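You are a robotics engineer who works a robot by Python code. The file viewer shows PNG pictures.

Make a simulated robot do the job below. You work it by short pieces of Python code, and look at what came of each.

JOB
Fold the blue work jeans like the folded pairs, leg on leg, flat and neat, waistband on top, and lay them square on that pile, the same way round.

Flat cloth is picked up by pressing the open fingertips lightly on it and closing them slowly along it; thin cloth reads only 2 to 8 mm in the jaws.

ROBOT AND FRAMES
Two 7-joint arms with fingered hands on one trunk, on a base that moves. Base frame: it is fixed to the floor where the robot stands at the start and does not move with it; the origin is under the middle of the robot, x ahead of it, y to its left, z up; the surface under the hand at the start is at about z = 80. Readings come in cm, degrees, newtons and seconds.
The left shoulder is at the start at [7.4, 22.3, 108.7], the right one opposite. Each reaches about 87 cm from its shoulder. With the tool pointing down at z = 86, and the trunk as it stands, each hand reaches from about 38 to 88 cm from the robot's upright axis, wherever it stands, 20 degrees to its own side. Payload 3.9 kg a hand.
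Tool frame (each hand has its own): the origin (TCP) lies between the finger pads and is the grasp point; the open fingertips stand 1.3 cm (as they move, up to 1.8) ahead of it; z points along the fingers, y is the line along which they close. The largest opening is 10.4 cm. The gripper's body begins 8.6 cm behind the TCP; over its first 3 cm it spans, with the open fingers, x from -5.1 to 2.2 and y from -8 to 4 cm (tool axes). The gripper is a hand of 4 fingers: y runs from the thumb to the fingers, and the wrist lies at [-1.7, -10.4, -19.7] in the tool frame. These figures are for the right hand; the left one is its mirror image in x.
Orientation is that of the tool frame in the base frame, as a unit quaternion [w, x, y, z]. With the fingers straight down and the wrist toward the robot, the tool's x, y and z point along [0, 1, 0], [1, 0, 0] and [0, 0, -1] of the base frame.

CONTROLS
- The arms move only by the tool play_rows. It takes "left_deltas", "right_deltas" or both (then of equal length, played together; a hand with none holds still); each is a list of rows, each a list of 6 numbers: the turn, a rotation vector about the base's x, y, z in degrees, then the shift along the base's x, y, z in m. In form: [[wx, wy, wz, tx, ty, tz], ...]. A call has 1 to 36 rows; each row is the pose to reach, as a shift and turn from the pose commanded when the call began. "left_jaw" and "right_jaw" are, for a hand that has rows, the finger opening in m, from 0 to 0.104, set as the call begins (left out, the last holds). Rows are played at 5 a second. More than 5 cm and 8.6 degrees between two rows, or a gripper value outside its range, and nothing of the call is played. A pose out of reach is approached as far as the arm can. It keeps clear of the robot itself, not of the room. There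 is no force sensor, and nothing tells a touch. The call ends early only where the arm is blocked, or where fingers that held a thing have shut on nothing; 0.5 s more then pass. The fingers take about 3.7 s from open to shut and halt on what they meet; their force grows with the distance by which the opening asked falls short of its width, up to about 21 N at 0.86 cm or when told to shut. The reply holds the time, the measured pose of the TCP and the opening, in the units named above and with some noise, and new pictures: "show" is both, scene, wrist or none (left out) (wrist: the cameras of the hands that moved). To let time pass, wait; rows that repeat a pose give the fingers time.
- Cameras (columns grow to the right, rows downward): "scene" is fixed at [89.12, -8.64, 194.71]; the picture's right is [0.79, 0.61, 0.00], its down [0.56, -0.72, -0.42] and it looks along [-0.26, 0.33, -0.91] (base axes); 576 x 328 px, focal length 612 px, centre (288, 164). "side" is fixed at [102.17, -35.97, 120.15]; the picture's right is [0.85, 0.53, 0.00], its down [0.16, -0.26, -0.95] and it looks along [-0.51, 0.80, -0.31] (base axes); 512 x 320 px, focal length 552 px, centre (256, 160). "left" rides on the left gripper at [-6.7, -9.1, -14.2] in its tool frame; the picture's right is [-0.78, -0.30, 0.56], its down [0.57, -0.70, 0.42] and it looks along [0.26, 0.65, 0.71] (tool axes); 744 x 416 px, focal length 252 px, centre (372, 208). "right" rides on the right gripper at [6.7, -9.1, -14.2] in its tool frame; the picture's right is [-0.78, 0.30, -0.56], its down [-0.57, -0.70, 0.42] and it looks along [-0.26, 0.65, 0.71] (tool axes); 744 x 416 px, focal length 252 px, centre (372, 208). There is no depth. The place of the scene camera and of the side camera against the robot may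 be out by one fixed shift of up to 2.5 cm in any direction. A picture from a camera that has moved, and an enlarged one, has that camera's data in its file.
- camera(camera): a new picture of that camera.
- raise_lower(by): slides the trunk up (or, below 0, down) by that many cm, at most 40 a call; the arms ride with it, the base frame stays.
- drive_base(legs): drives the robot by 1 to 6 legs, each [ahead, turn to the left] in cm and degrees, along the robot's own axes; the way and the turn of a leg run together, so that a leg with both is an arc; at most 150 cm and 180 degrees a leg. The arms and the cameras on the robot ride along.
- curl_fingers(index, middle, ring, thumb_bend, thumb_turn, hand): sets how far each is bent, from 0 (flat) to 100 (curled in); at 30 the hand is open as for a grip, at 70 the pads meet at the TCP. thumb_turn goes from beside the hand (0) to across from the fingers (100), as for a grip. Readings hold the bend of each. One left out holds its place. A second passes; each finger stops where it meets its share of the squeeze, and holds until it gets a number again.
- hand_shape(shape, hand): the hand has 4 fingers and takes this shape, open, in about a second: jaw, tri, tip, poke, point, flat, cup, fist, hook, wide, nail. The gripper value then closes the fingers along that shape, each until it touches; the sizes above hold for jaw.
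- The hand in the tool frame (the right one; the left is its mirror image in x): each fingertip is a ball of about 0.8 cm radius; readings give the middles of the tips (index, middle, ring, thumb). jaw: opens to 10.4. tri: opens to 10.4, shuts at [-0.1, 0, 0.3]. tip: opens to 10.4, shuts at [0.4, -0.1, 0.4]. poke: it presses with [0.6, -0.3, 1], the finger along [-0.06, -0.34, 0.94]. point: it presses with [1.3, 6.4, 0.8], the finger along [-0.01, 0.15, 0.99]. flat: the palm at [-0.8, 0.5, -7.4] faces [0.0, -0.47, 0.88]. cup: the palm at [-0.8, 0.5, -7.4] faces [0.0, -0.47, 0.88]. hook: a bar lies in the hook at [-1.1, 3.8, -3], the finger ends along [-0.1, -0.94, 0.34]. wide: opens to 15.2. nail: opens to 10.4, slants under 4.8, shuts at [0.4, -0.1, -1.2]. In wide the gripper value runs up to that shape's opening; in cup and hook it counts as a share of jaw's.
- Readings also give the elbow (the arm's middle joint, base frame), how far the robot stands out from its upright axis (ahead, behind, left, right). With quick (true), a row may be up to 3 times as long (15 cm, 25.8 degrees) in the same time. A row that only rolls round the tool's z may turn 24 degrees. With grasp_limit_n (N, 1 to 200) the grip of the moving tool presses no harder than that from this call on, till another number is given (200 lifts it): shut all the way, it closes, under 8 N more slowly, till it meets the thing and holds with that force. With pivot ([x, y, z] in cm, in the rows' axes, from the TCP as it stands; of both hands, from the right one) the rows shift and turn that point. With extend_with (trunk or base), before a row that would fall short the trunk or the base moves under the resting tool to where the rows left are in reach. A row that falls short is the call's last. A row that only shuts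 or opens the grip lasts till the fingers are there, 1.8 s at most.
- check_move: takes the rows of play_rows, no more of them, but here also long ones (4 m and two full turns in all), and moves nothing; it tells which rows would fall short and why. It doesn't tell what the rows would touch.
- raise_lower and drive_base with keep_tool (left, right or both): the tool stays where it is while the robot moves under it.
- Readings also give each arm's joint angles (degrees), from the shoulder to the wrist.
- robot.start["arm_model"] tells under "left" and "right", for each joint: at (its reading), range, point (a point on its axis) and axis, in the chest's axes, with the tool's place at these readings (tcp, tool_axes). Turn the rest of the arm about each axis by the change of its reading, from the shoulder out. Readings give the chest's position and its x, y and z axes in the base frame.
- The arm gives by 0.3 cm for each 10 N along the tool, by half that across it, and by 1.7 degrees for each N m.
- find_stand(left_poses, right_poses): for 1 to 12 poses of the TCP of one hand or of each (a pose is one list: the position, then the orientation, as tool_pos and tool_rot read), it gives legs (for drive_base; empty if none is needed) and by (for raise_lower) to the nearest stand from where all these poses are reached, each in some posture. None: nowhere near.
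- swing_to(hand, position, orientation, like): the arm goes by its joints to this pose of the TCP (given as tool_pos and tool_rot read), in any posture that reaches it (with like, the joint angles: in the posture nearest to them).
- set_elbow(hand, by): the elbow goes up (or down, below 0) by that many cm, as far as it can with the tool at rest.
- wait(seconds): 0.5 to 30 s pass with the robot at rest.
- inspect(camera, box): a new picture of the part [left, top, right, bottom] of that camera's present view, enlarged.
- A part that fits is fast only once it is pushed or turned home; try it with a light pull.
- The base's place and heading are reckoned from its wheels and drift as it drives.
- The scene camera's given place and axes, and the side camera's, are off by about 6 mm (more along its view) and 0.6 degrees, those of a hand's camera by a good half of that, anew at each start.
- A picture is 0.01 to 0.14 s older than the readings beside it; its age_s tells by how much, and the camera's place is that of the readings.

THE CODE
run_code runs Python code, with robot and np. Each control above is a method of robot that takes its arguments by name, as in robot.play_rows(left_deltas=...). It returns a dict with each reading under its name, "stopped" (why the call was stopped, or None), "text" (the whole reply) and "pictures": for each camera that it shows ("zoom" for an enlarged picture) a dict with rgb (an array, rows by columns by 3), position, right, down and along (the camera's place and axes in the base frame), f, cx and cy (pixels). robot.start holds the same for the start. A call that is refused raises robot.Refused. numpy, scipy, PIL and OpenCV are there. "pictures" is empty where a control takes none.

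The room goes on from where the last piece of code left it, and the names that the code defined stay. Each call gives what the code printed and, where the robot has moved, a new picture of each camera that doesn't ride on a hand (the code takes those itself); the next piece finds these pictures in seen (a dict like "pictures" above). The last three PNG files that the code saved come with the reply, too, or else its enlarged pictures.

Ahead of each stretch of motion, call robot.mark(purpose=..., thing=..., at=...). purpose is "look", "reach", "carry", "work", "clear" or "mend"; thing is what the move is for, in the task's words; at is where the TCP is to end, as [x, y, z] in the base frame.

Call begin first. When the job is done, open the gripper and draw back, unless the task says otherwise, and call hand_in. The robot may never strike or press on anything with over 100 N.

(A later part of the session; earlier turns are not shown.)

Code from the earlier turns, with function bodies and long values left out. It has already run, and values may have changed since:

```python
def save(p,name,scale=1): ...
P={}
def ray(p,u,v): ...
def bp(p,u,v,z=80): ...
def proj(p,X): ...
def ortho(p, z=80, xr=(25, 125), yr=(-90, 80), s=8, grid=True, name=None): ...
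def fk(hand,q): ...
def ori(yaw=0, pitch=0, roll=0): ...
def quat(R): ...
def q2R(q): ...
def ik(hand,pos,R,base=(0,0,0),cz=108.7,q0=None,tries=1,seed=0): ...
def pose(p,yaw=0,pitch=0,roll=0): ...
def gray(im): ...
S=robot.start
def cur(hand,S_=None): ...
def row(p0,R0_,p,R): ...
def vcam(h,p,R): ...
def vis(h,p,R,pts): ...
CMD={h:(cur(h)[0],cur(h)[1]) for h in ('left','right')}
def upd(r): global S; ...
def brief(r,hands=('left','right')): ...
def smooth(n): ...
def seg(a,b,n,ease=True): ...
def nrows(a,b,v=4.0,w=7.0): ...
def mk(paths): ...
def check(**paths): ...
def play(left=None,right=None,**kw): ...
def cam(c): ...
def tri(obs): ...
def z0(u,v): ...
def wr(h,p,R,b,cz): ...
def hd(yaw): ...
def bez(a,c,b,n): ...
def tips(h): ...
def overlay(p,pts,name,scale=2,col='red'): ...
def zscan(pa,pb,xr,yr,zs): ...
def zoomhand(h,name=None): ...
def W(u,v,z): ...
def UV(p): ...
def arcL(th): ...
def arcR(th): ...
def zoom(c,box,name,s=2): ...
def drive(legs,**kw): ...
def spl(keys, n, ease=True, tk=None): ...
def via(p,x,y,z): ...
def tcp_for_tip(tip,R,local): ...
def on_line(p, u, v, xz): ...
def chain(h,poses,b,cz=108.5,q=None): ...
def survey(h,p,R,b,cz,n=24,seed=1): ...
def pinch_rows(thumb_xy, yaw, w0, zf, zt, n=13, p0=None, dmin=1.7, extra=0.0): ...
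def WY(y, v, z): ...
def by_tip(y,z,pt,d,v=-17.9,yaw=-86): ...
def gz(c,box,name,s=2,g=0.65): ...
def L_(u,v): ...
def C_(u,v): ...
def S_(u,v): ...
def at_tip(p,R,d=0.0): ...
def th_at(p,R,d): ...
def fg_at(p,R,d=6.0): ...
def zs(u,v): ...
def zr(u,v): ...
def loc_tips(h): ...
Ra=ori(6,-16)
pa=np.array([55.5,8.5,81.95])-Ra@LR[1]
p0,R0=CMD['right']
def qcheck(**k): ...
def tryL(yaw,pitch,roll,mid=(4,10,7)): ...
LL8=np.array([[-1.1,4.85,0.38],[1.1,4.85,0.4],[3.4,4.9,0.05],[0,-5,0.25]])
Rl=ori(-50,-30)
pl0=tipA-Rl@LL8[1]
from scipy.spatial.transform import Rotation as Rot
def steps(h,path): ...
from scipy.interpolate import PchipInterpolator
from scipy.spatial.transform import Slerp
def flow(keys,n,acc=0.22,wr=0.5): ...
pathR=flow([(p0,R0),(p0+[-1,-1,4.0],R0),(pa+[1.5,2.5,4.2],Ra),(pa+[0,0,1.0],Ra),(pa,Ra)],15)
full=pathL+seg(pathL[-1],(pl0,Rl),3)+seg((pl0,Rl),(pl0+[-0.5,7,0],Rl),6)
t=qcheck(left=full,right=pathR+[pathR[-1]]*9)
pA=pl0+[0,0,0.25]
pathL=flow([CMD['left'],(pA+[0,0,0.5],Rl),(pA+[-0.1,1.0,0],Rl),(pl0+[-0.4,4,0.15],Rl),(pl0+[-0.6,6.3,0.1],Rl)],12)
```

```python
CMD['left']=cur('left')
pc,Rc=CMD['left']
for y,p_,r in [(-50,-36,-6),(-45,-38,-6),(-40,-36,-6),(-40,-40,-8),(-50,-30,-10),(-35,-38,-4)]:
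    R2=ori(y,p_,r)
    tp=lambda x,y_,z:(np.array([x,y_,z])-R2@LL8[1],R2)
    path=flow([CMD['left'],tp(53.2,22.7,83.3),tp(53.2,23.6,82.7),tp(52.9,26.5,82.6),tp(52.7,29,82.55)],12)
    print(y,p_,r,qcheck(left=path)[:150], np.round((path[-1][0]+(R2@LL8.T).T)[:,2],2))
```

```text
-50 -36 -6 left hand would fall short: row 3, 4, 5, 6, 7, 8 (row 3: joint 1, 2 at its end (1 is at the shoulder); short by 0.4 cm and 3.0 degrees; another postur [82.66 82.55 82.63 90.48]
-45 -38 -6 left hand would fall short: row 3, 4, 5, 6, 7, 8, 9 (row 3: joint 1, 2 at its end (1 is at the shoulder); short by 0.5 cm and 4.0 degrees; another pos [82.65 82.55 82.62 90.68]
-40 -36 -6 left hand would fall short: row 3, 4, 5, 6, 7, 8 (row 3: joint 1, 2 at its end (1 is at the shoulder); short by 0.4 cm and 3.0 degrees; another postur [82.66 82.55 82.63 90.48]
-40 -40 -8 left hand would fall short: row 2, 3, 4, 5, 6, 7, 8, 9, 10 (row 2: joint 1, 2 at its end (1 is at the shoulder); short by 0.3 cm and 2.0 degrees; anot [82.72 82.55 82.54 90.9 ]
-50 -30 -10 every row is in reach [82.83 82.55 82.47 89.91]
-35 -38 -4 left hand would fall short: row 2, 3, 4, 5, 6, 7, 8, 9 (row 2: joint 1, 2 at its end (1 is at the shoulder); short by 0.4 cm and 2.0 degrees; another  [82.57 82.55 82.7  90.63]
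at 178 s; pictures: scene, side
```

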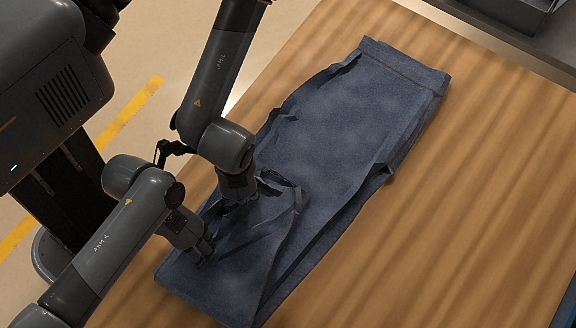

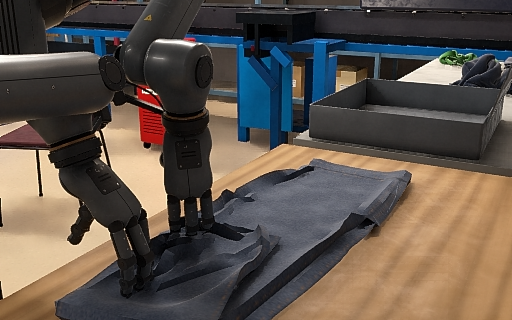

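```python
done=False
for y,p_,r in [(-50,-26,-7),(-50,-28,-8),(-50,-30,-10)]:
    R2=ori(y,p_,r)
    tp=lambda x,y_,z:(np.array([x,y_,z])-R2@LL8[1],R2)
    path=flow([CMD['left'],tp(53.2,22.7,83.3),tp(53.1,23.6,82.65),tp(52.8,26.5,82.55),tp(52.5,29,82.5)],12)
    t=qcheck(left=path); print(y,p_,r,t[:150])
    if 'every row' in t:
        robot.mark(purpose='mend',thing='hem of the jeans: stroke the turned-up rim flat',at=[float(x) for x in path[-1][0]])
        r=play(left=path); done=True; break
print(tips('left'),tips('right'))
for c in ['left','right','side']: cam(c)
save(P['left'],'left.png',1.5); save(P['right'],'right.png',1.5)
gz('side',[80,200,272,320],'z1.png',2)
```

```text
-50 -26 -7 every row is in reach
t 183.4 stopped None base [18.24, 4.68, -2.3] chest [18.05, 4.54, 118.55]
  left [49.65, 30.69, 86.14] w 7.98 bend [38.0, 39.0, 39.0, 39.0, 99.0] q [-57.9, 135.7, 33.5, 137.7, 95.5, -47.9, 18.3] elb [39.1, 47.6, 132.49]
[[51.19079338 27.24125452 82.64647593]
 [52.5731779  28.90068401 82.5872575 ]
 [54.44717324 30.41271585 82.65129789]
 [47.08997648 33.46745454 89.25479146]] [[55.13349052 10.68422188 82.21451521]
 [55.53203005  8.42372444 82.11747114]
 [55.98172833  5.97608356 82.35353384]
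 [44.05810004  8.3916767  85.48634379]]
at 185 s; pictures: scene, side, left.png, right.png, z1.png
```

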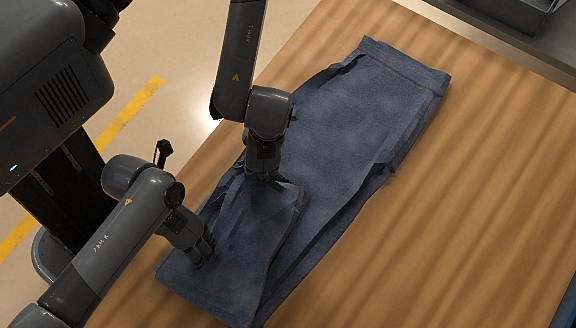

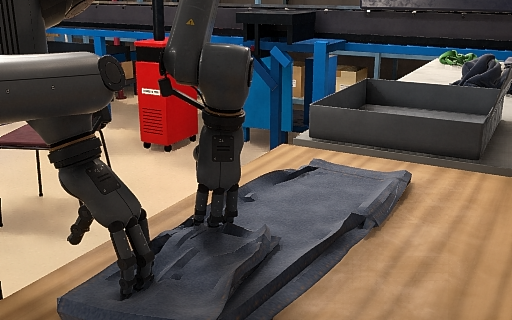

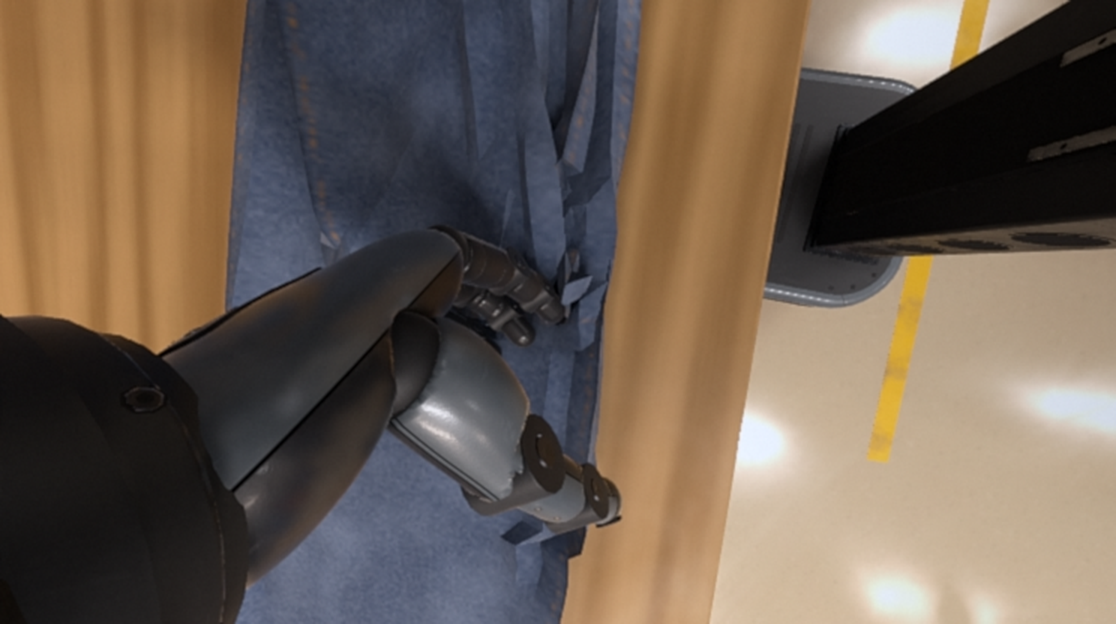

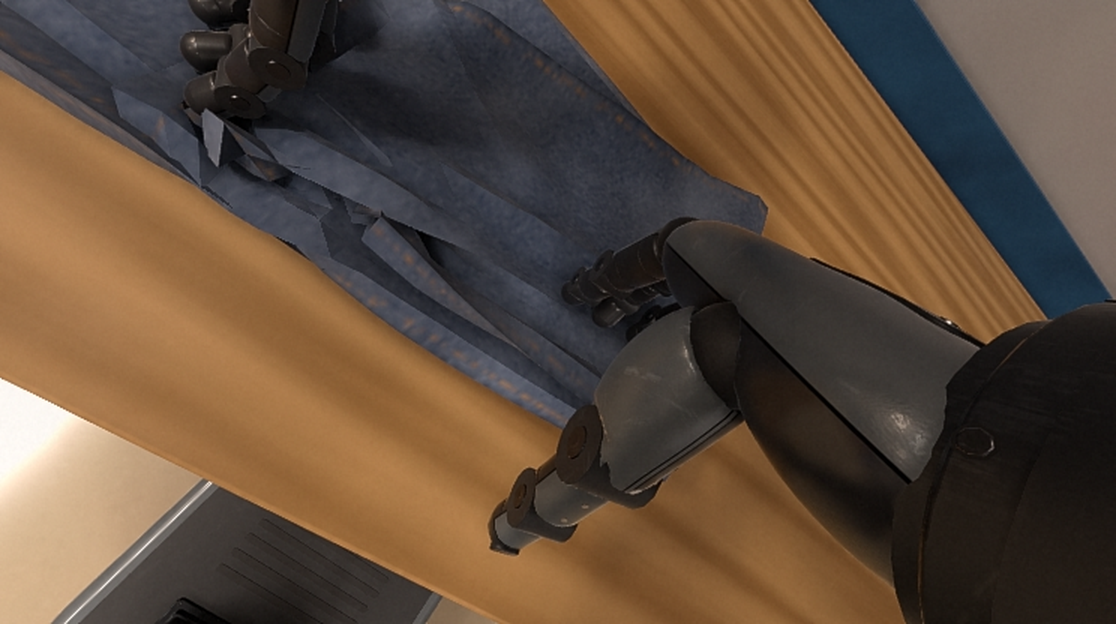

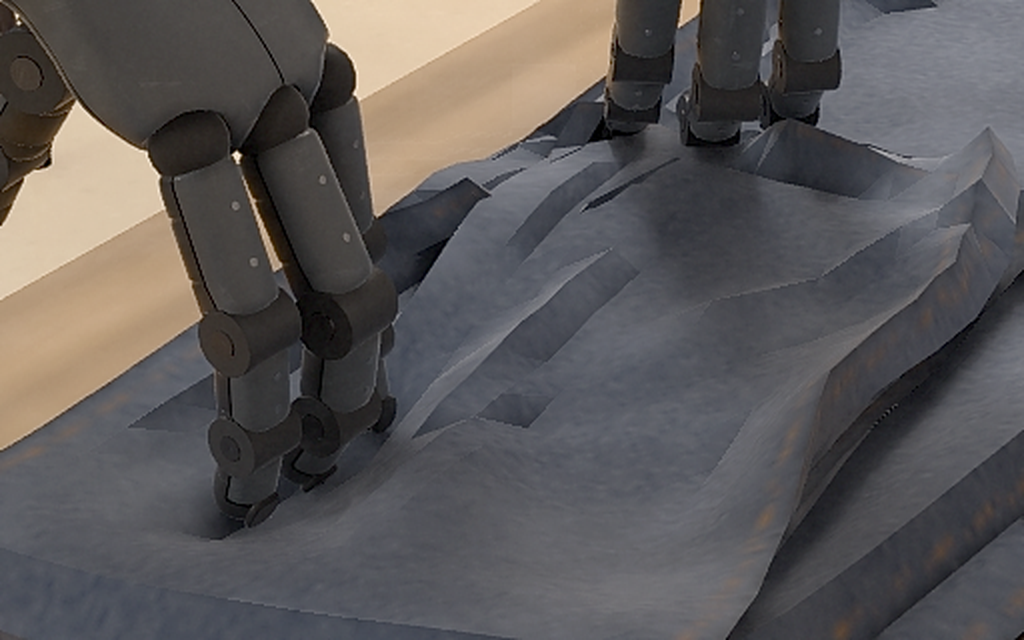

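```python
ortho(P['scene'],z=81.0,xr=(40,85),yr=(25,80),s=16,name='o_scene.png')
pc,Rc=CMD['left']
def foldkeys(yaw_e,pit_e,roll_e):
    return [(np.array([62,64,82.5]),ori(94,-14)),(np.array([62,50,95.]),ori(94,-8,roll_e*0.2)),(np.array([62.3,35,106.]),ori((94+yaw_e)/2+2,pit_e/2-3,roll_e*0.5)),(np.array([62.5,20,96.]),ori(yaw_e+1,pit_e,roll_e*0.8)),(np.array([62.6,7,86.]),ori(yaw_e,pit_e,roll_e)),(np.array([62.6,-2,85.]),ori(yaw_e,pit_e,roll_e))]
appr=flow([CMD['left'],(pc+[-0.6,1.5,0.3],Rc),(pc+[1,4,5],ori(-45,-22,-5)),(np.array([60,52,97.]),ori(25,-8)),(np.array([62,66.5,88.]),ori(92,-4)),(np.array([62,67,82.]),ori(94,-4))],12)
pr,Rr=CMD['right']
awayR=flow([CMD['right'],(pr+[0,-1,4],Rr),(np.array([55,-32,100.]),ori(-35,-5))],12)
for e in [(94,0,0),(90,-10,0),(90,-10,15),(90,-20,0),(90,-20,15),(85,-10,25),(90,-30,0),(90,10,15)]:
    f=flow(foldkeys(*e),20)
    print(e,qcheck(left=appr+f,right=awayR+[awayR[-1]]*20)[:260])
```

```text
(94, 0, 0) left hand would fall short: row 25, 26, 27, 28, 29, 30, 31, 32 (row 25: joint 2, 7 at its end (1 is at the shoulder); short by 1.4 cm and 0.0 degrees; another posture of the arm reaches the last pose; with extend_with the robot lo
(90, -10, 0) left hand would fall short: row 26, 27, 28, 29, 30, 31, 32 (row 26: joint 1, 2, 7 at its end (1 is at the shoulder); short by 1.8 cm and 0.0 degrees; another posture of the arm reaches the last pose; with extend_with the robot loo
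(90, -10, 15) every row is in reach
(90, -20, 0) left hand would fall short: row 27, 28, 29, 30, 31, 32 (row 27: joint 1, 2 at its end (1 is at the shoulder); short by 3.5 cm and 0.0 degrees; another posture of the arm reaches the last pose; with extend_with the robot looks for 
(90, -20, 15) every row is in reach
(85, -10, 25) every row is in reach
(90, -30, 0) left hand would fall short: row 27, 28, 29, 30, 31, 32 (row 27: joint 1, 2 at its end (1 is at the shoulder); short by 0.9 cm and 0.0 degrees; another posture of the arm reaches the last pose; with extend_with the robot looks for 
(90, 10, 15) left hand would fall short: row 24, 25, 26, 27, 28, 29, 30, 31, 32 (row 24: joint 1, 2 at its end (1 is at the shoulder); short by 0.8 cm and 0.0 degrees; another posture of the arm reaches the last pose; with extend_with the robo
at 188 s; pictures: scene, side, o_scene.png
```

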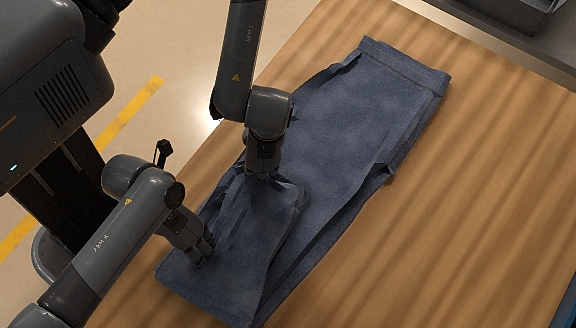

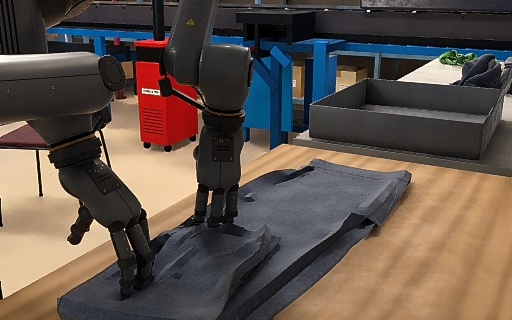

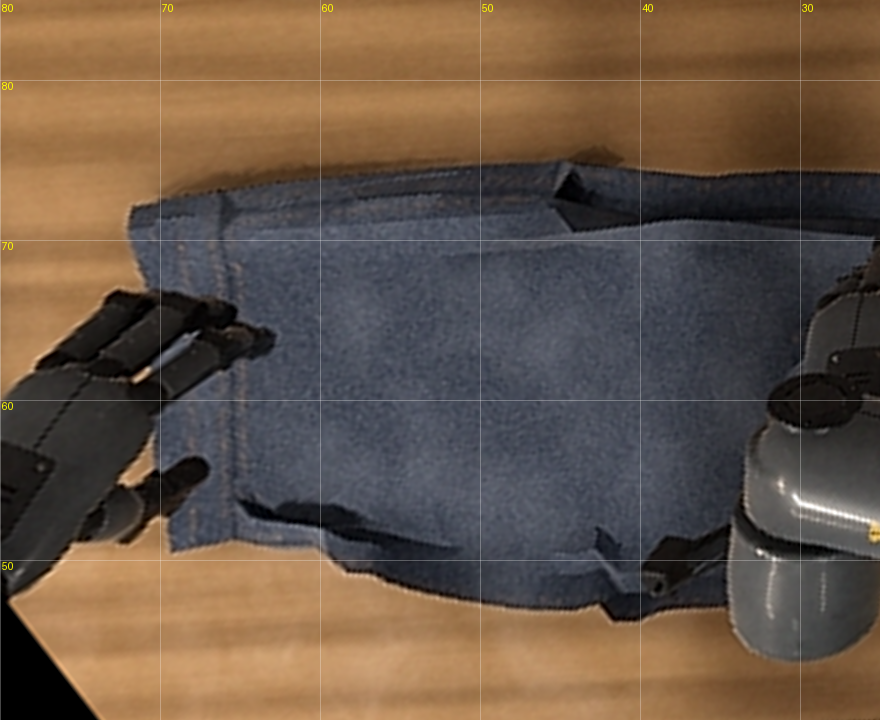

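```python
appr=flow([CMD['left'],(pc+[-0.9,1.2,0.05],Rc),(pc+[-0.9,1.9,1.2],Rc),(pc+[1,4,5.5],ori(-43,-22,-5)),(np.array([60,52,97.]),ori(25,-8)),(np.array([62,66,90.]),ori(88,-4)),(np.array([62,67,87.]),ori(94,-4))],28,acc=0.2)
awayR=[CMD['right']]*4+flow([CMD['right'],(pr+[0,-0.5,4],Rr),(np.array([52,-10,96.]),ori(-12,-12)),(np.array([53,-32,101.]),ori(-38,-5))],24)
print(steps('left',appr),steps('right',awayR)); print(np.round([p for p,_ in appr[:6]],1))
t=qcheck(left=appr,right=awayR); print(t)
if 'every row' in t:
    robot.mark(purpose='reach',thing='waistband of the jeans',at=[62,67,87])
    r=play(left=appr,right=awayR,left_jaw=0.076,right_jaw=0.09)
    for c in ['left','right','scene','side']: cam(c)
    save(P['left'],'left.png',1.5); save(P['right'],'right.png',1.5)
    ortho(P['scene'],z=81.5,xr=(35,90),yr=(-10,80),s=12,name='o_scene.png')
```

```text
(np.float64(2.305146680950987), np.float64(6.905237344952324)) (np.float64(2.524332678945939), np.float64(2.7497251039504054))
[[49.1 31.3 86.2]
 [48.7 32.3 86.7]
 [48.8 33.1 88.3]
 [49.6 33.9 90.2]
 [50.8 35.  91.9]
 [51.8 36.4 92.8]]
every row is in reach
t 195.9 stopped None base [18.24, 4.68, -2.3] chest [18.08, 4.64, 118.6]
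  left [62.03, 67.12, 86.95] w 7.46 bend [41.0, 41.0, 41.0, 42.0, 99.0] q [-7.8, 95.1, -14.9, 92.6, 76.9, -72.0, 107.1] elb [28.6, 55.5, 120.11]
  right [53.04, -31.97, 101.04] w 8.93 bend [35.0, 35.0, 35.0, 36.0, 98.0] q [55.8, 130.0, -63.9, 129.1, -79.0, 61.0, -130.8] elb [18.58, -42.19, 133.4]
at 196 s; pictures: scene, side, left.png, right.png, o_scene.png
```

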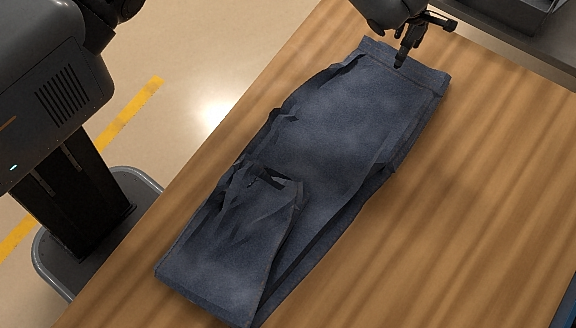

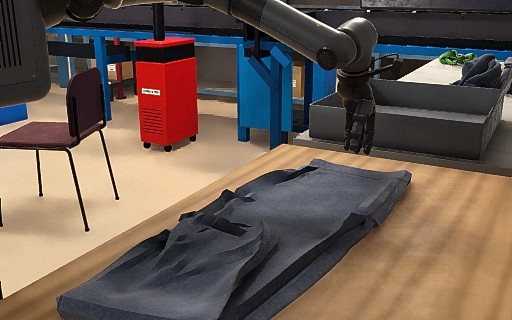

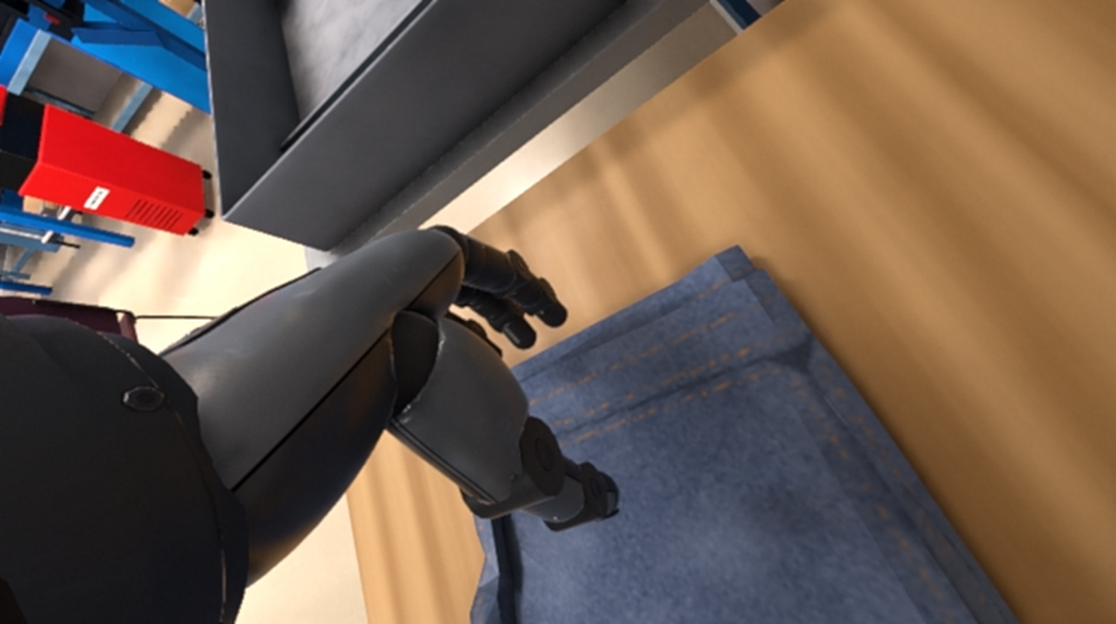

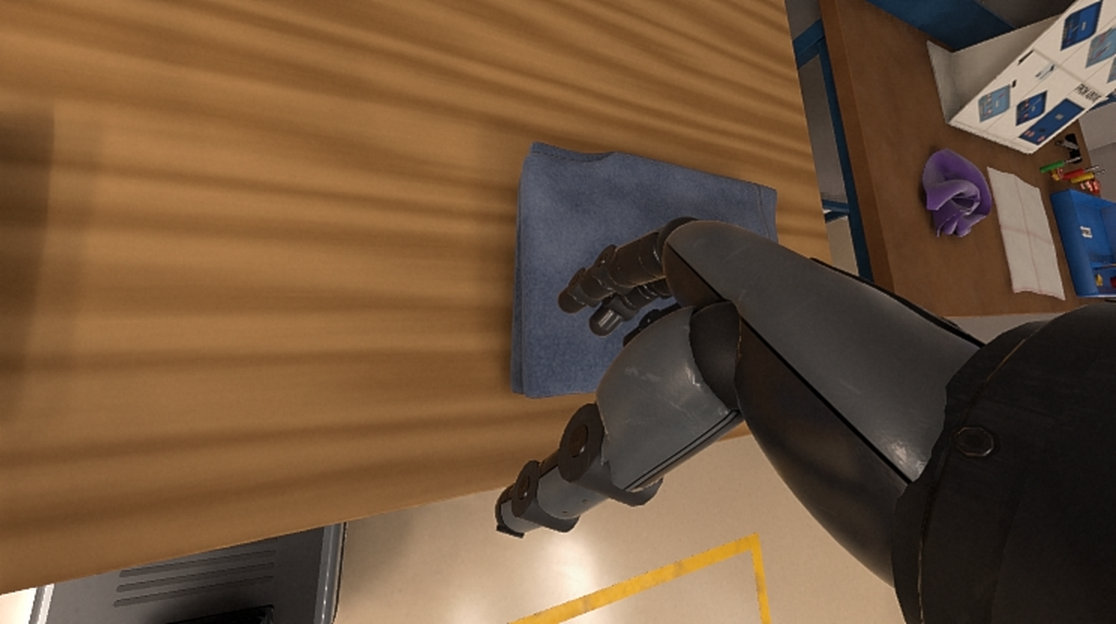

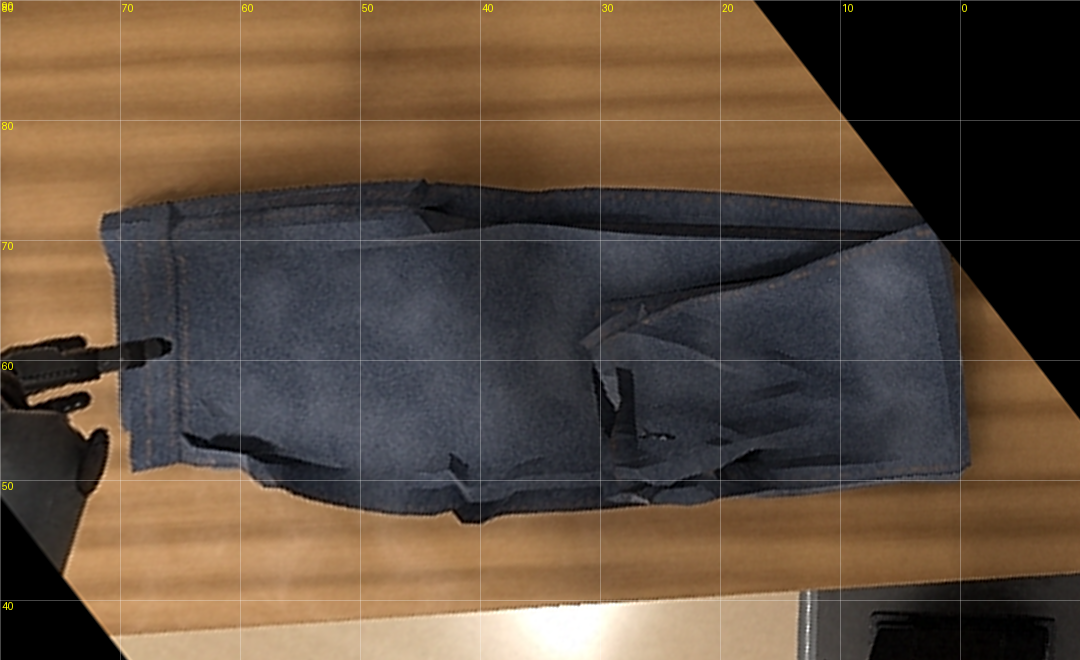

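```python
ortho(P['left'],z=80.9,xr=(45,80),yr=(50,80),s=26,name='o_left.png')
gz('left',[330,140,560,300],'z2.png',2)
gz('side',[290,130,430,220],'z1.png',2)
print(tips('left'),S['left_fingertips'])
```

```text
[[62.39124978 71.40960887 85.10976786]
 [60.24665719 71.07394627 85.04532225]
 [57.85261373 70.78518512 85.37543275]
 [62.81945411 62.61587273 88.27219505]] [[-1.1, 4.54, 0.31], [1.07, 4.6, 0.37], [3.48, 4.61, 0.03], [0.0, -4.75, 0.31]]
at 196 s; pictures: o_left.png, z2.png, z1.png
```

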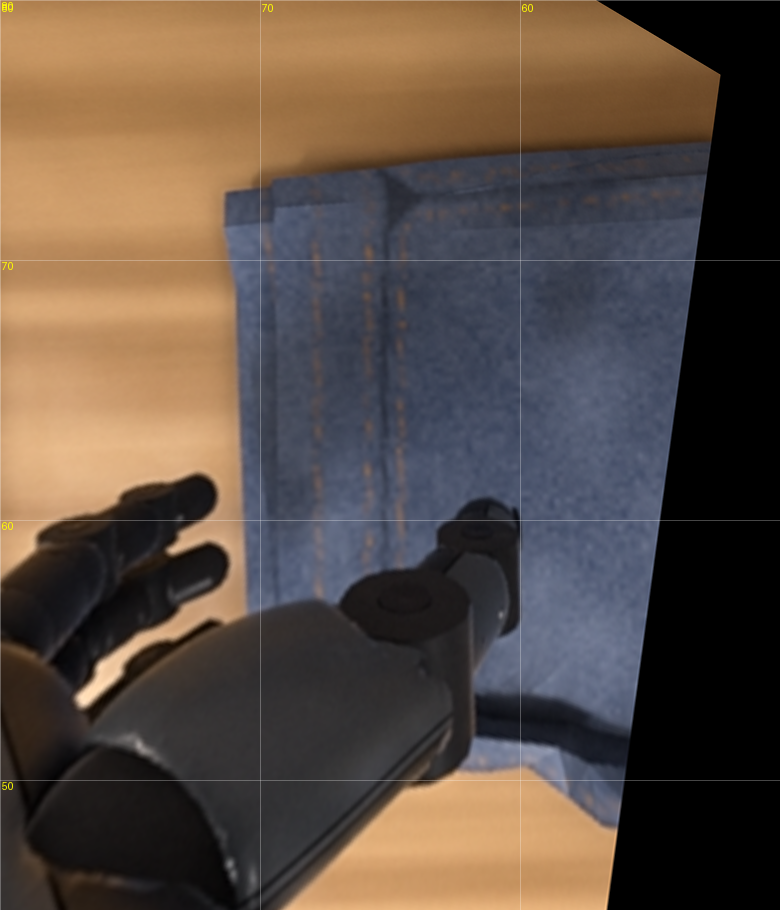

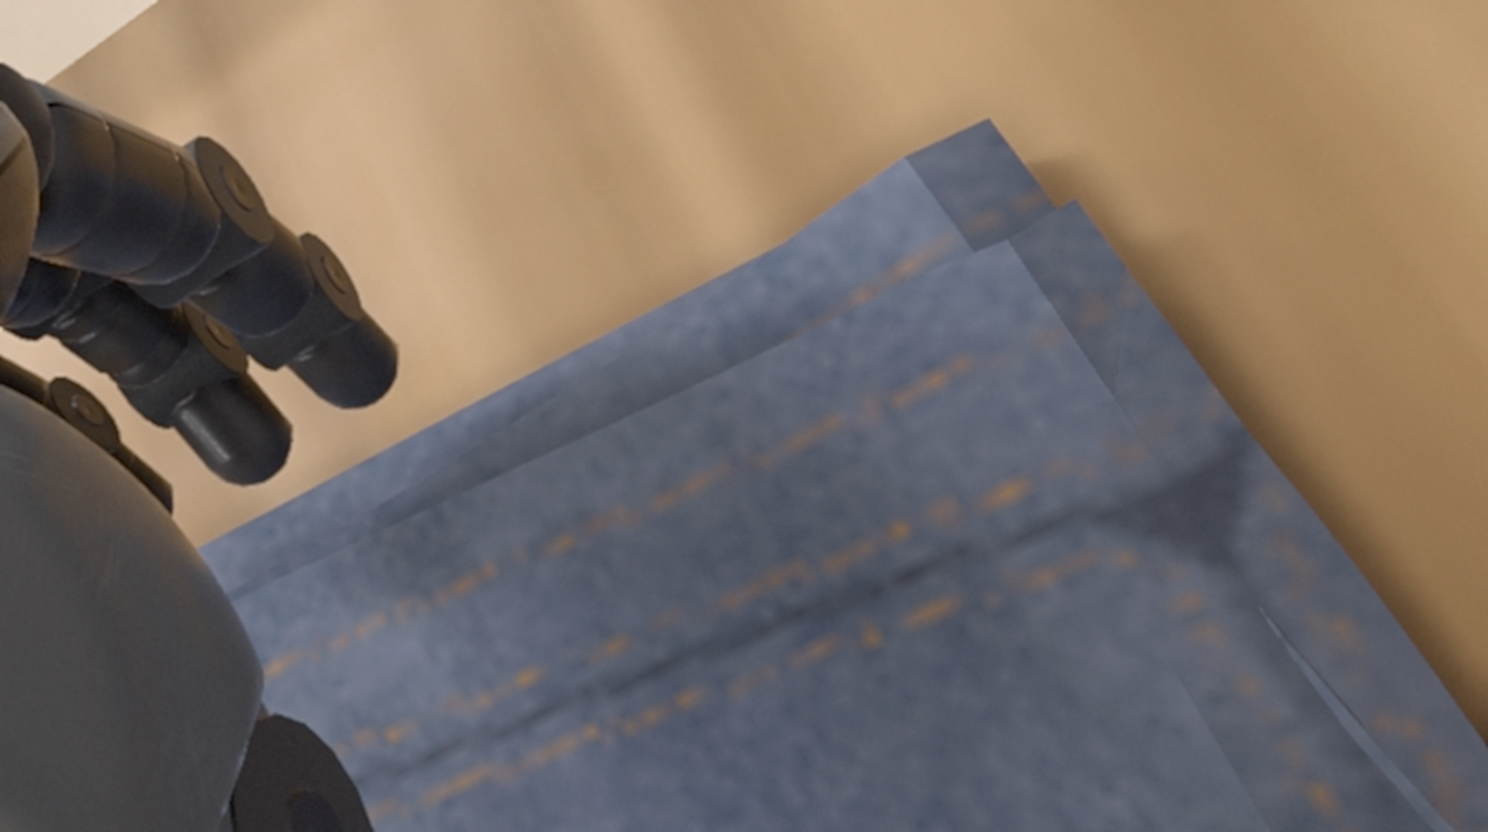

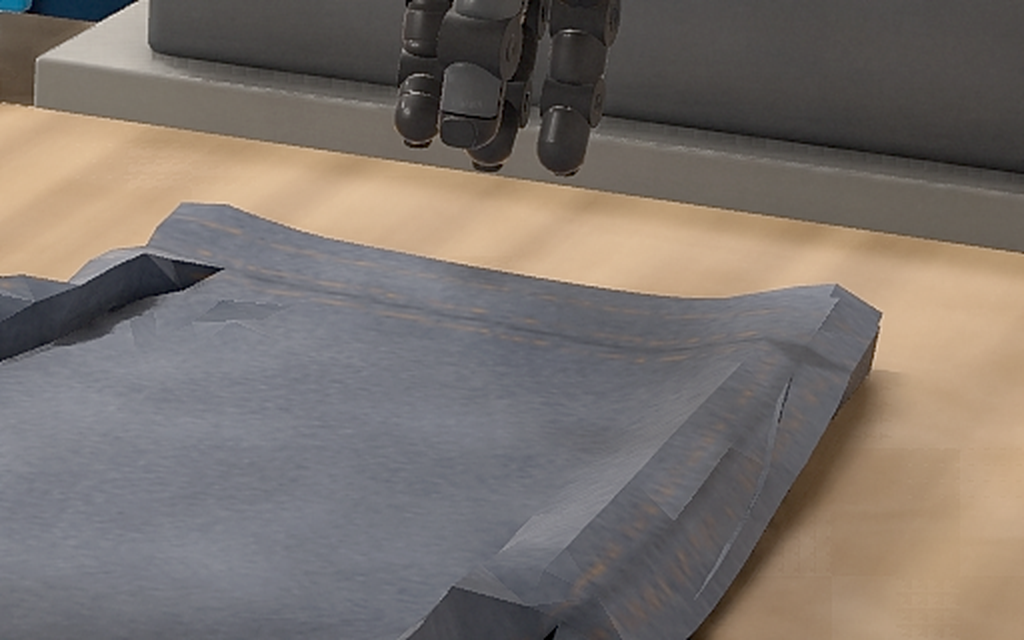

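```python
p,R=cur('left'); print(p,np.round(R,3)); print(np.round(CMD['left'][1],3),CMD['left'][0]); print(np.round(ori(94,-4),3))
print(S['left_tool_rot']); print((R@np.array(S['left_fingertips']).T).T+p)
print(np.round(appr[-1][1],3)); print(S['text'][:1500])
```

```text
[62.03 67.12 86.95] [[-0.985 -0.163  0.053]
 [-0.171  0.926 -0.336]
 [ 0.006 -0.34  -0.941]]
[[-0.985 -0.165  0.052]
 [-0.173  0.925 -0.338]
 [ 0.007 -0.342 -0.94 ]] [62. 67. 87.]
[[-0.985 -0.165  0.052]
 [-0.173  0.925 -0.338]
 [ 0.007 -0.342 -0.94 ]]
[0.012, -0.085, 0.981, -0.172]
[[62.39124978 71.40960887 85.10976786]
 [60.24665719 71.07394627 85.04532225]
 [57.85261373 70.78518512 85.37543275]
 [62.81945411 62.61587273 88.27219505]]
[[-0.985 -0.165  0.052]
 [-0.173  0.925 -0.338]
 [ 0.007 -0.342 -0.94 ]]
time: 195.9
left_tool_pos: [62.03, 67.12, 86.95]
left_tool_rot: [0.012, -0.085, 0.981, -0.172]
left_gripper_width: 7.46
left_shape: jaw
left_bend: [41.0, 41.0, 41.0, 42.0, 99.0]
left_fingertips: [[-1.1, 4.54, 0.31], [1.07, 4.6, 0.37], [3.48, 4.61, 0.03], [0.0, -4.75, 0.31]]
left_joint angles: [-7.8, 95.1, -14.9, 92.6, 76.9, -72.0, 107.1]
left_elbow: [28.6, 55.5, 120.11]
right_tool_pos: [53.04, -31.97, 101.04]
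right_tool_rot: [-0.162, 0.86, 0.477, -0.083]
right_gripper_width: 8.93
right_shape: jaw
right_bend: [35.0, 35.0, 35.0, 36.0, 98.0]
right_fingertips: [[1.14, 5.25, 0.38], [-1.1, 5.28, 0.41], [-3.38, 5.3, 0.07], [0.05, -5.43, 0.3]]
right_joint angles: [55.8, 130.0, -63.9, 129.1, -79.0, 61.0, -130.8]
right_elbow: [18.58, -42.19, 133.4]
left joints allow a turn about the tool's z of: [140.0, -70.0]
right joints allow a turn about the tool's z of: [320.0, -20.0]
trunk travel left (down, up): [-63.8, 30.2]
robot x, y, heading: [18.24, 4.68, -2.3]
stands out: [51.0, 24.0, 72.0, 54.0]
chest position: [18.08, 4.64, 118.6]
chest axes: [[0.9993, -0.0362, -0.0002], [0.0362, 0.9993, -0.0003], [0.0002, 0.0003, 1.0]]
at 196 s; pictures: none, as the robot has not moved
```

```python
import types,dis
def gl(code):
    s=set(i.argval for i in dis.get_instructions(code) if i.opname=='LOAD_GLOBAL')
    for c_ in code.co_consts:
        if isinstance(c_,types.CodeType): s|=gl(c_)
    return s
for n_,f_ in list(globals().items()):
    if isinstance(f_,types.FunctionType) and f_.__globals__ is globals():
        g_=[x for x in gl(f_.__code__) if x in globals() and not isinstance(globals()[x],(types.FunctionType,types.ModuleType,type))]
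        if g_: print(n_,g_)
R0=np.array([[0,1,0],[1,0,0],[0,0,-1.]])
print(np.round(ori(94,-4),3)); print(np.round(ori(6,-16),3)); print(np.round(ori(90,0,15),3))
```

```text
fk ['AM']
ori ['R0']
ik ['AM']
cur ['S']
vcam ['CAM']
vis ['mask']
upd ['LOG']
mk ['CMD']
check ['robot']
play ['robot', 'CMD']
cam ['P', 'robot']
z0 ['k']
tips ['S']
zoomhand ['robot']
W ['ez', 'eu', 'ev', 'O']
UV ['ev', 'eu', 'O']
arcL ['vL', 'yL', 'uL']
arcR ['vR', 'uR', 'yR']
zoom ['robot']
drive ['robot', 'S', 'CMD']
on_line ['sc']
chain ['S']
survey ['AM']
WY ['A0', 'ev']
gz ['robot']
L_ ['ZL']
C_ ['ZC']
S_ ['ZS']
loc_tips ['S']
tryL ['LL', 'pathR', 'CMD', 'tipA']
steps ['CMD']
tp ['R2', 'LL8']
[[-0.998 -0.07   0.005]
 [-0.07   0.995 -0.07 ]
 [ 0.    -0.07  -0.998]]
[[-0.105  0.956 -0.274]
 [ 0.995  0.1   -0.029]
 [ 0.    -0.276 -0.961]]
[[-0.966  0.    -0.259]
 [ 0.     1.     0.   ]
 [ 0.259  0.    -0.966]]
at 196 s; pictures: none, as the robot has not moved
```

```python
down=flow([CMD['left'],(np.array([62,67.6,83.5]),ori(92,-6)),(np.array([62,67.8,81.8]),ori(92,-5))],4)
def foldkeys(yaw_e,pit_e,roll_e):
    return [(np.array([62,64,82.]),ori(92,-14)),(np.array([62,50,95.]),ori(92,-14,roll_e*0.2)),(np.array([62.3,35,105.]),ori((92+yaw_e)/2,pit_e/2-7,roll_e*0.5)),(np.array([62.5,20,96.]),ori(yaw_e+1,pit_e,roll_e*0.8)),(np.array([62.6,7,85.5]),ori(yaw_e,pit_e,roll_e)),(np.array([62.6,-2,85.]),ori(yaw_e,pit_e,roll_e))]
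for e in [(88,0,0),(88,-15,0),(88,-25,0),(88,-10,10),(88,-15,8),(88,-20,10),(88,0,15),(88,10,20),(88,20,25),(88,30,30)]:
    f=flow(foldkeys(*e),26)
    print(e,qcheck(left=down+f)[:200])
```

```text
(88, 0, 0) left hand would fall short: row 24, 25, 26, 27, 28, 29, 30 (row 24: the arm would meet the robot's body; short by 0.9 cm and 0.0 degrees; another posture of the arm reaches the last pose; with extend_
(88, -15, 0) left hand would fall short: row 23, 24, 25, 26, 27, 28, 29, 30 (row 23: joint 6, 7 at its end (1 is at the shoulder); short by 2.9 cm and 0.0 degrees; another posture of the arm reaches the last pose;
(88, -25, 0) every row is in reach
(88, -10, 10) every row is in reach
(88, -15, 8) every row is in reach
(88, -20, 10) every row is in reach
(88, 0, 15) every row is in reach
(88, 10, 20) every row is in reach
(88, 20, 25) left hand would fall short: row 29, 30 (row 29: the arm would meet the robot's body; short by 1.6 cm and 0.0 degrees; no clear posture reaches the last pose from here; it does with the base 10.0 cm ah
(88, 30, 30) left hand would fall short: row 26, 27, 28, 29, 30 (row 26: the arm would meet the robot's body; short by 0.6 cm and 0.0 degrees; no clear posture reaches the last pose from here; it does with the too
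at 196 s; pictures: scene, side
```

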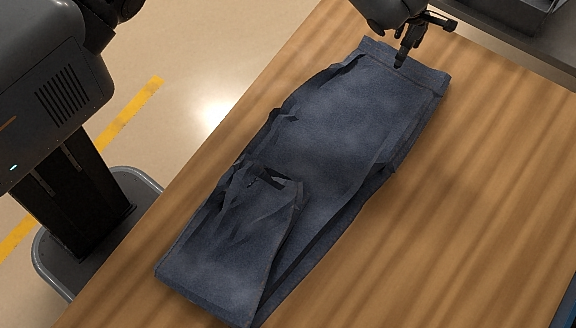

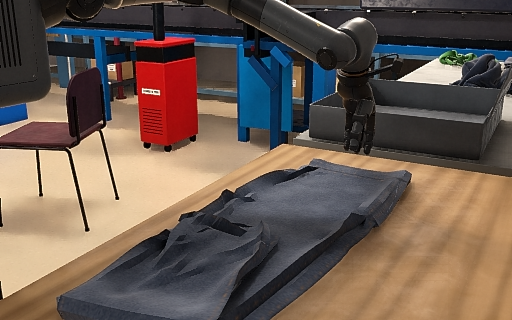

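```python
def pose_from(thumb,zf,yaw,dsep,zt_loc=0.3,zf_loc=0.37,roll=0):
    # thumb centre at given point; finger centres at height zf; dsep = tip separation along tool y
    dz=thumb[2]-zf
    # fingers are (dsep along y, zf_loc-zt_loc along z) from the thumb
    L=np.hypot(dsep,zf_loc-zt_loc); a0=np.degrees(np.arctan2(zf_loc-zt_loc,dsep))
    pit=-(np.degrees(np.arcsin(np.clip(dz/L,-1,1)))-a0)
    R=ori(yaw,pit,roll)
    return np.array(thumb)-R@np.array([0,-dsep/2-0.08,zt_loc]),R,pit
pp,RR,pit=pose_from([62,63.0,81.95],80.92,92,9.33)
print(pp,pit,pp+(RR@np.array(S['left_fingertips']).T).T)
path=flow([CMD['left'],(pp+[0,0,2.0],RR),(pp+[0,0,0.35],RR)],7)+[(pp+[0,0,0.15],RR),(pp,RR)]
t=qcheck(left=path); print(t,steps('left',path))
if 'every row' in t:
    robot.mark(purpose='reach',thing='waistband of the jeans',at=[float(x) for x in pp])
    r=play(left=path)
    print(tips('left'),S['left_fingertips'],cur('left')[0]-pp)
    cam('left'); gz('left',[300,160,470,380],'z2.png',2)
    gz('side',[320,140,400,190],'z1.png',2)
```

```text
[61.83420381 67.74778172 81.75998585] -5.908133682077565 [[62.77704525 72.26741468 80.98431331]
 [60.60649985 72.24515545 80.91845599]
 [58.19639942 72.20596464 81.25562065]
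 [62.00020949 62.99400088 81.94056779]]
every row is in reach (np.float64(1.3797531161250562), np.float64(3.492085361972115))
t 197.9 stopped None base [18.24, 4.68, -2.3] chest [18.03, 4.54, 118.6]
  left [61.87, 67.89, 81.86] w 7.42 bend [41.0, 41.0, 41.0, 42.0, 99.0] q [-5.2, 88.7, -24.9, 95.6, 52.2, -69.8, 114.1] elb [28.5, 55.49, 116.49]
[[62.80879496 72.41471686 81.10946593]
 [60.63841827 72.39011462 81.03904026]
 [58.22768369 72.34621606 81.37105183]
 [62.04155836 63.13556344 82.01652704]] [[-1.1, 4.54, 0.31], [1.07, 4.6, 0.37], [3.48, 4.61, 0.03], [0.0, -4.75, 0.31]] [0.03579619 0.14221828 0.10001415]
at 198 s; pictures: scene, side, z2.png, z1.png
```

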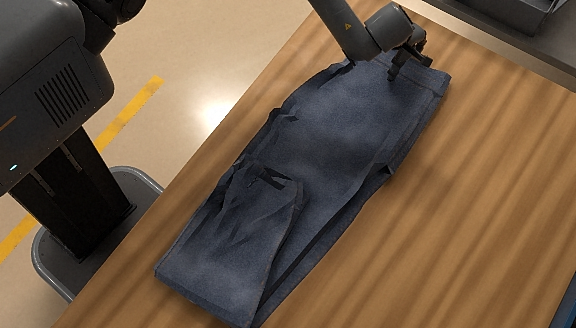

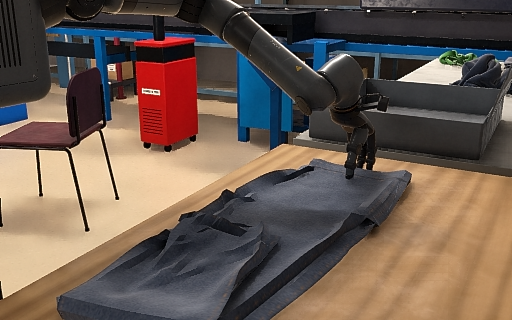

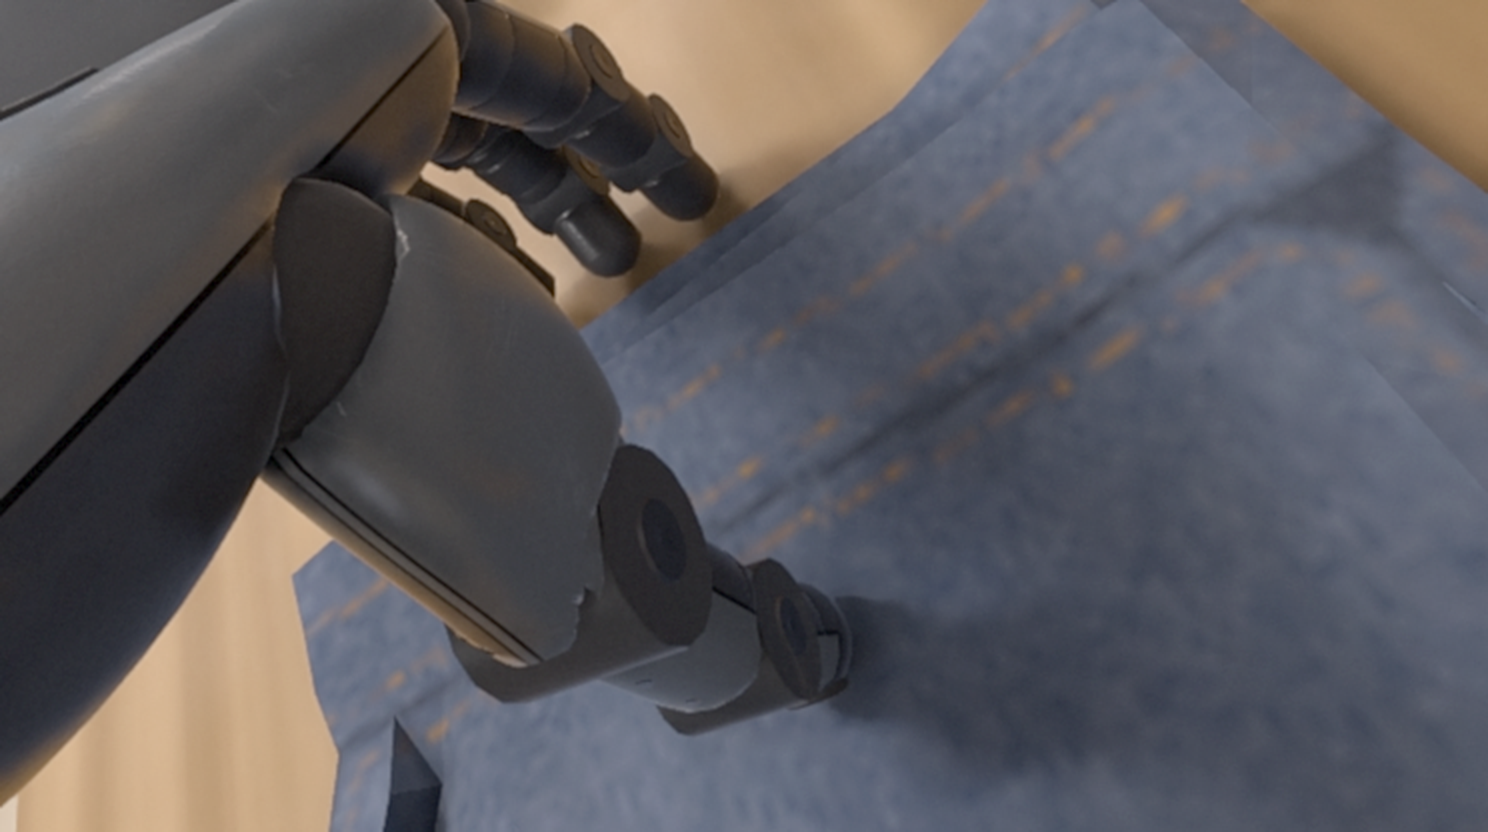

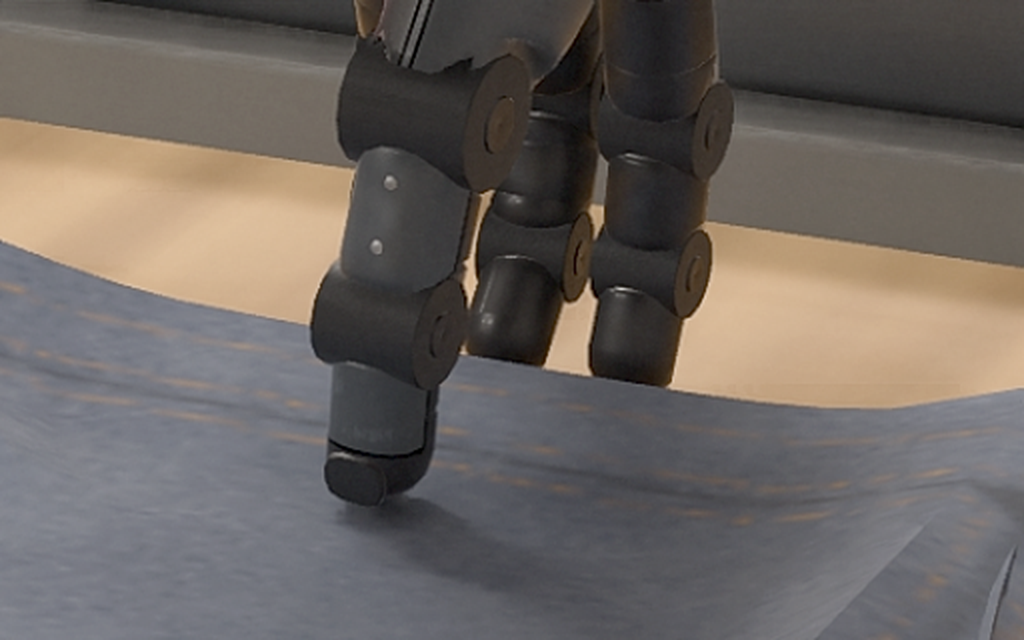

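```python
for i in range(4):
    r=robot.camera(camera='left')
    if 'left_tool_pos' in r:
        print(r['time'],r['left_tool_pos'],r['left_tool_rot'],r['left_fingertips'],r['chest position'])
    else:
        print(r.keys(), r['pictures']['left']['position'])
print(pp,quat(RR))
gz('left',[330,190,400,240],'z2.png',2)
```

```text
dict_keys(['stopped', 'text', 'taken', 'pictures']) [68.87 60.51 96.92]
dict_keys(['stopped', 'text', 'taken', 'pictures']) [68.87 60.51 96.92]
dict_keys(['stopped', 'text', 'taken', 'pictures']) [68.87 60.51 96.92]
dict_keys(['stopped', 'text', 'taken', 'pictures']) [68.87 60.51 96.92]
[61.83420381 67.74778172 81.75998585] [np.float64(0.000899415932240824), np.float64(-0.017429215169736306), np.float64(0.9985190683284434), np.float64(-0.051527504248170666)]
at 198 s; pictures: z2.png
```

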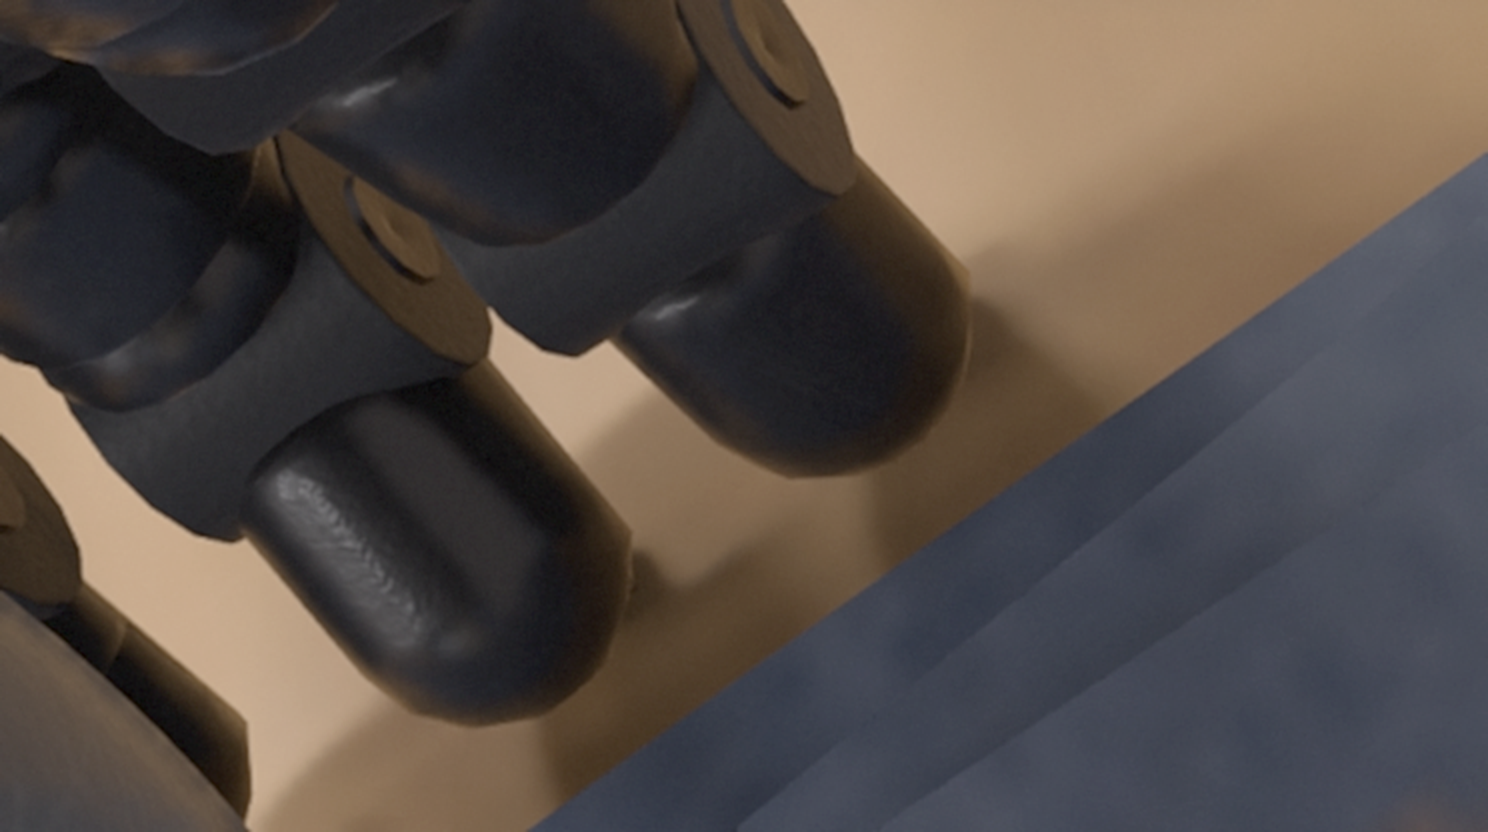

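```python
TH=np.array([62,63.0,81.58]); ZF=80.92
pp,RR,pit=pose_from(TH,ZF,92,9.33); print(pit)
robot.mark(purpose='reach',thing='waistband of the jeans: pinch it',at=[62,64.3,81.7])
r=play(left=seg(CMD['left'],(pp,RR),2))
print(tips('left'),S['left_fingertips'],cur('left')[0]-pp)
```

```text
-3.626487446211813
t 198.7 stopped None base [18.24, 4.68, -2.3] chest [18.04, 4.54, 118.59]
  left [61.81, 67.82, 81.68] w 7.42 bend [41.0, 41.0, 41.0, 42.0, 99.0] q [-4.9, 88.3, -25.8, 96.4, 49.4, -70.8, 115.9] elb [28.52, 55.5, 116.31]
[[62.74713914 72.36877744 81.09000504]
 [60.57658196 72.34667416 81.02448417]
 [58.16673079 72.29082553 81.36108222]
 [61.93447919 63.25789626 81.76315285]] [[-1.1, 4.54, 0.31], [1.07, 4.6, 0.37], [3.48, 4.61, 0.03], [0.04, -4.56, 0.2]] [-0.02407124  0.06842214  0.10073096]
at 199 s; pictures: scene, side
```

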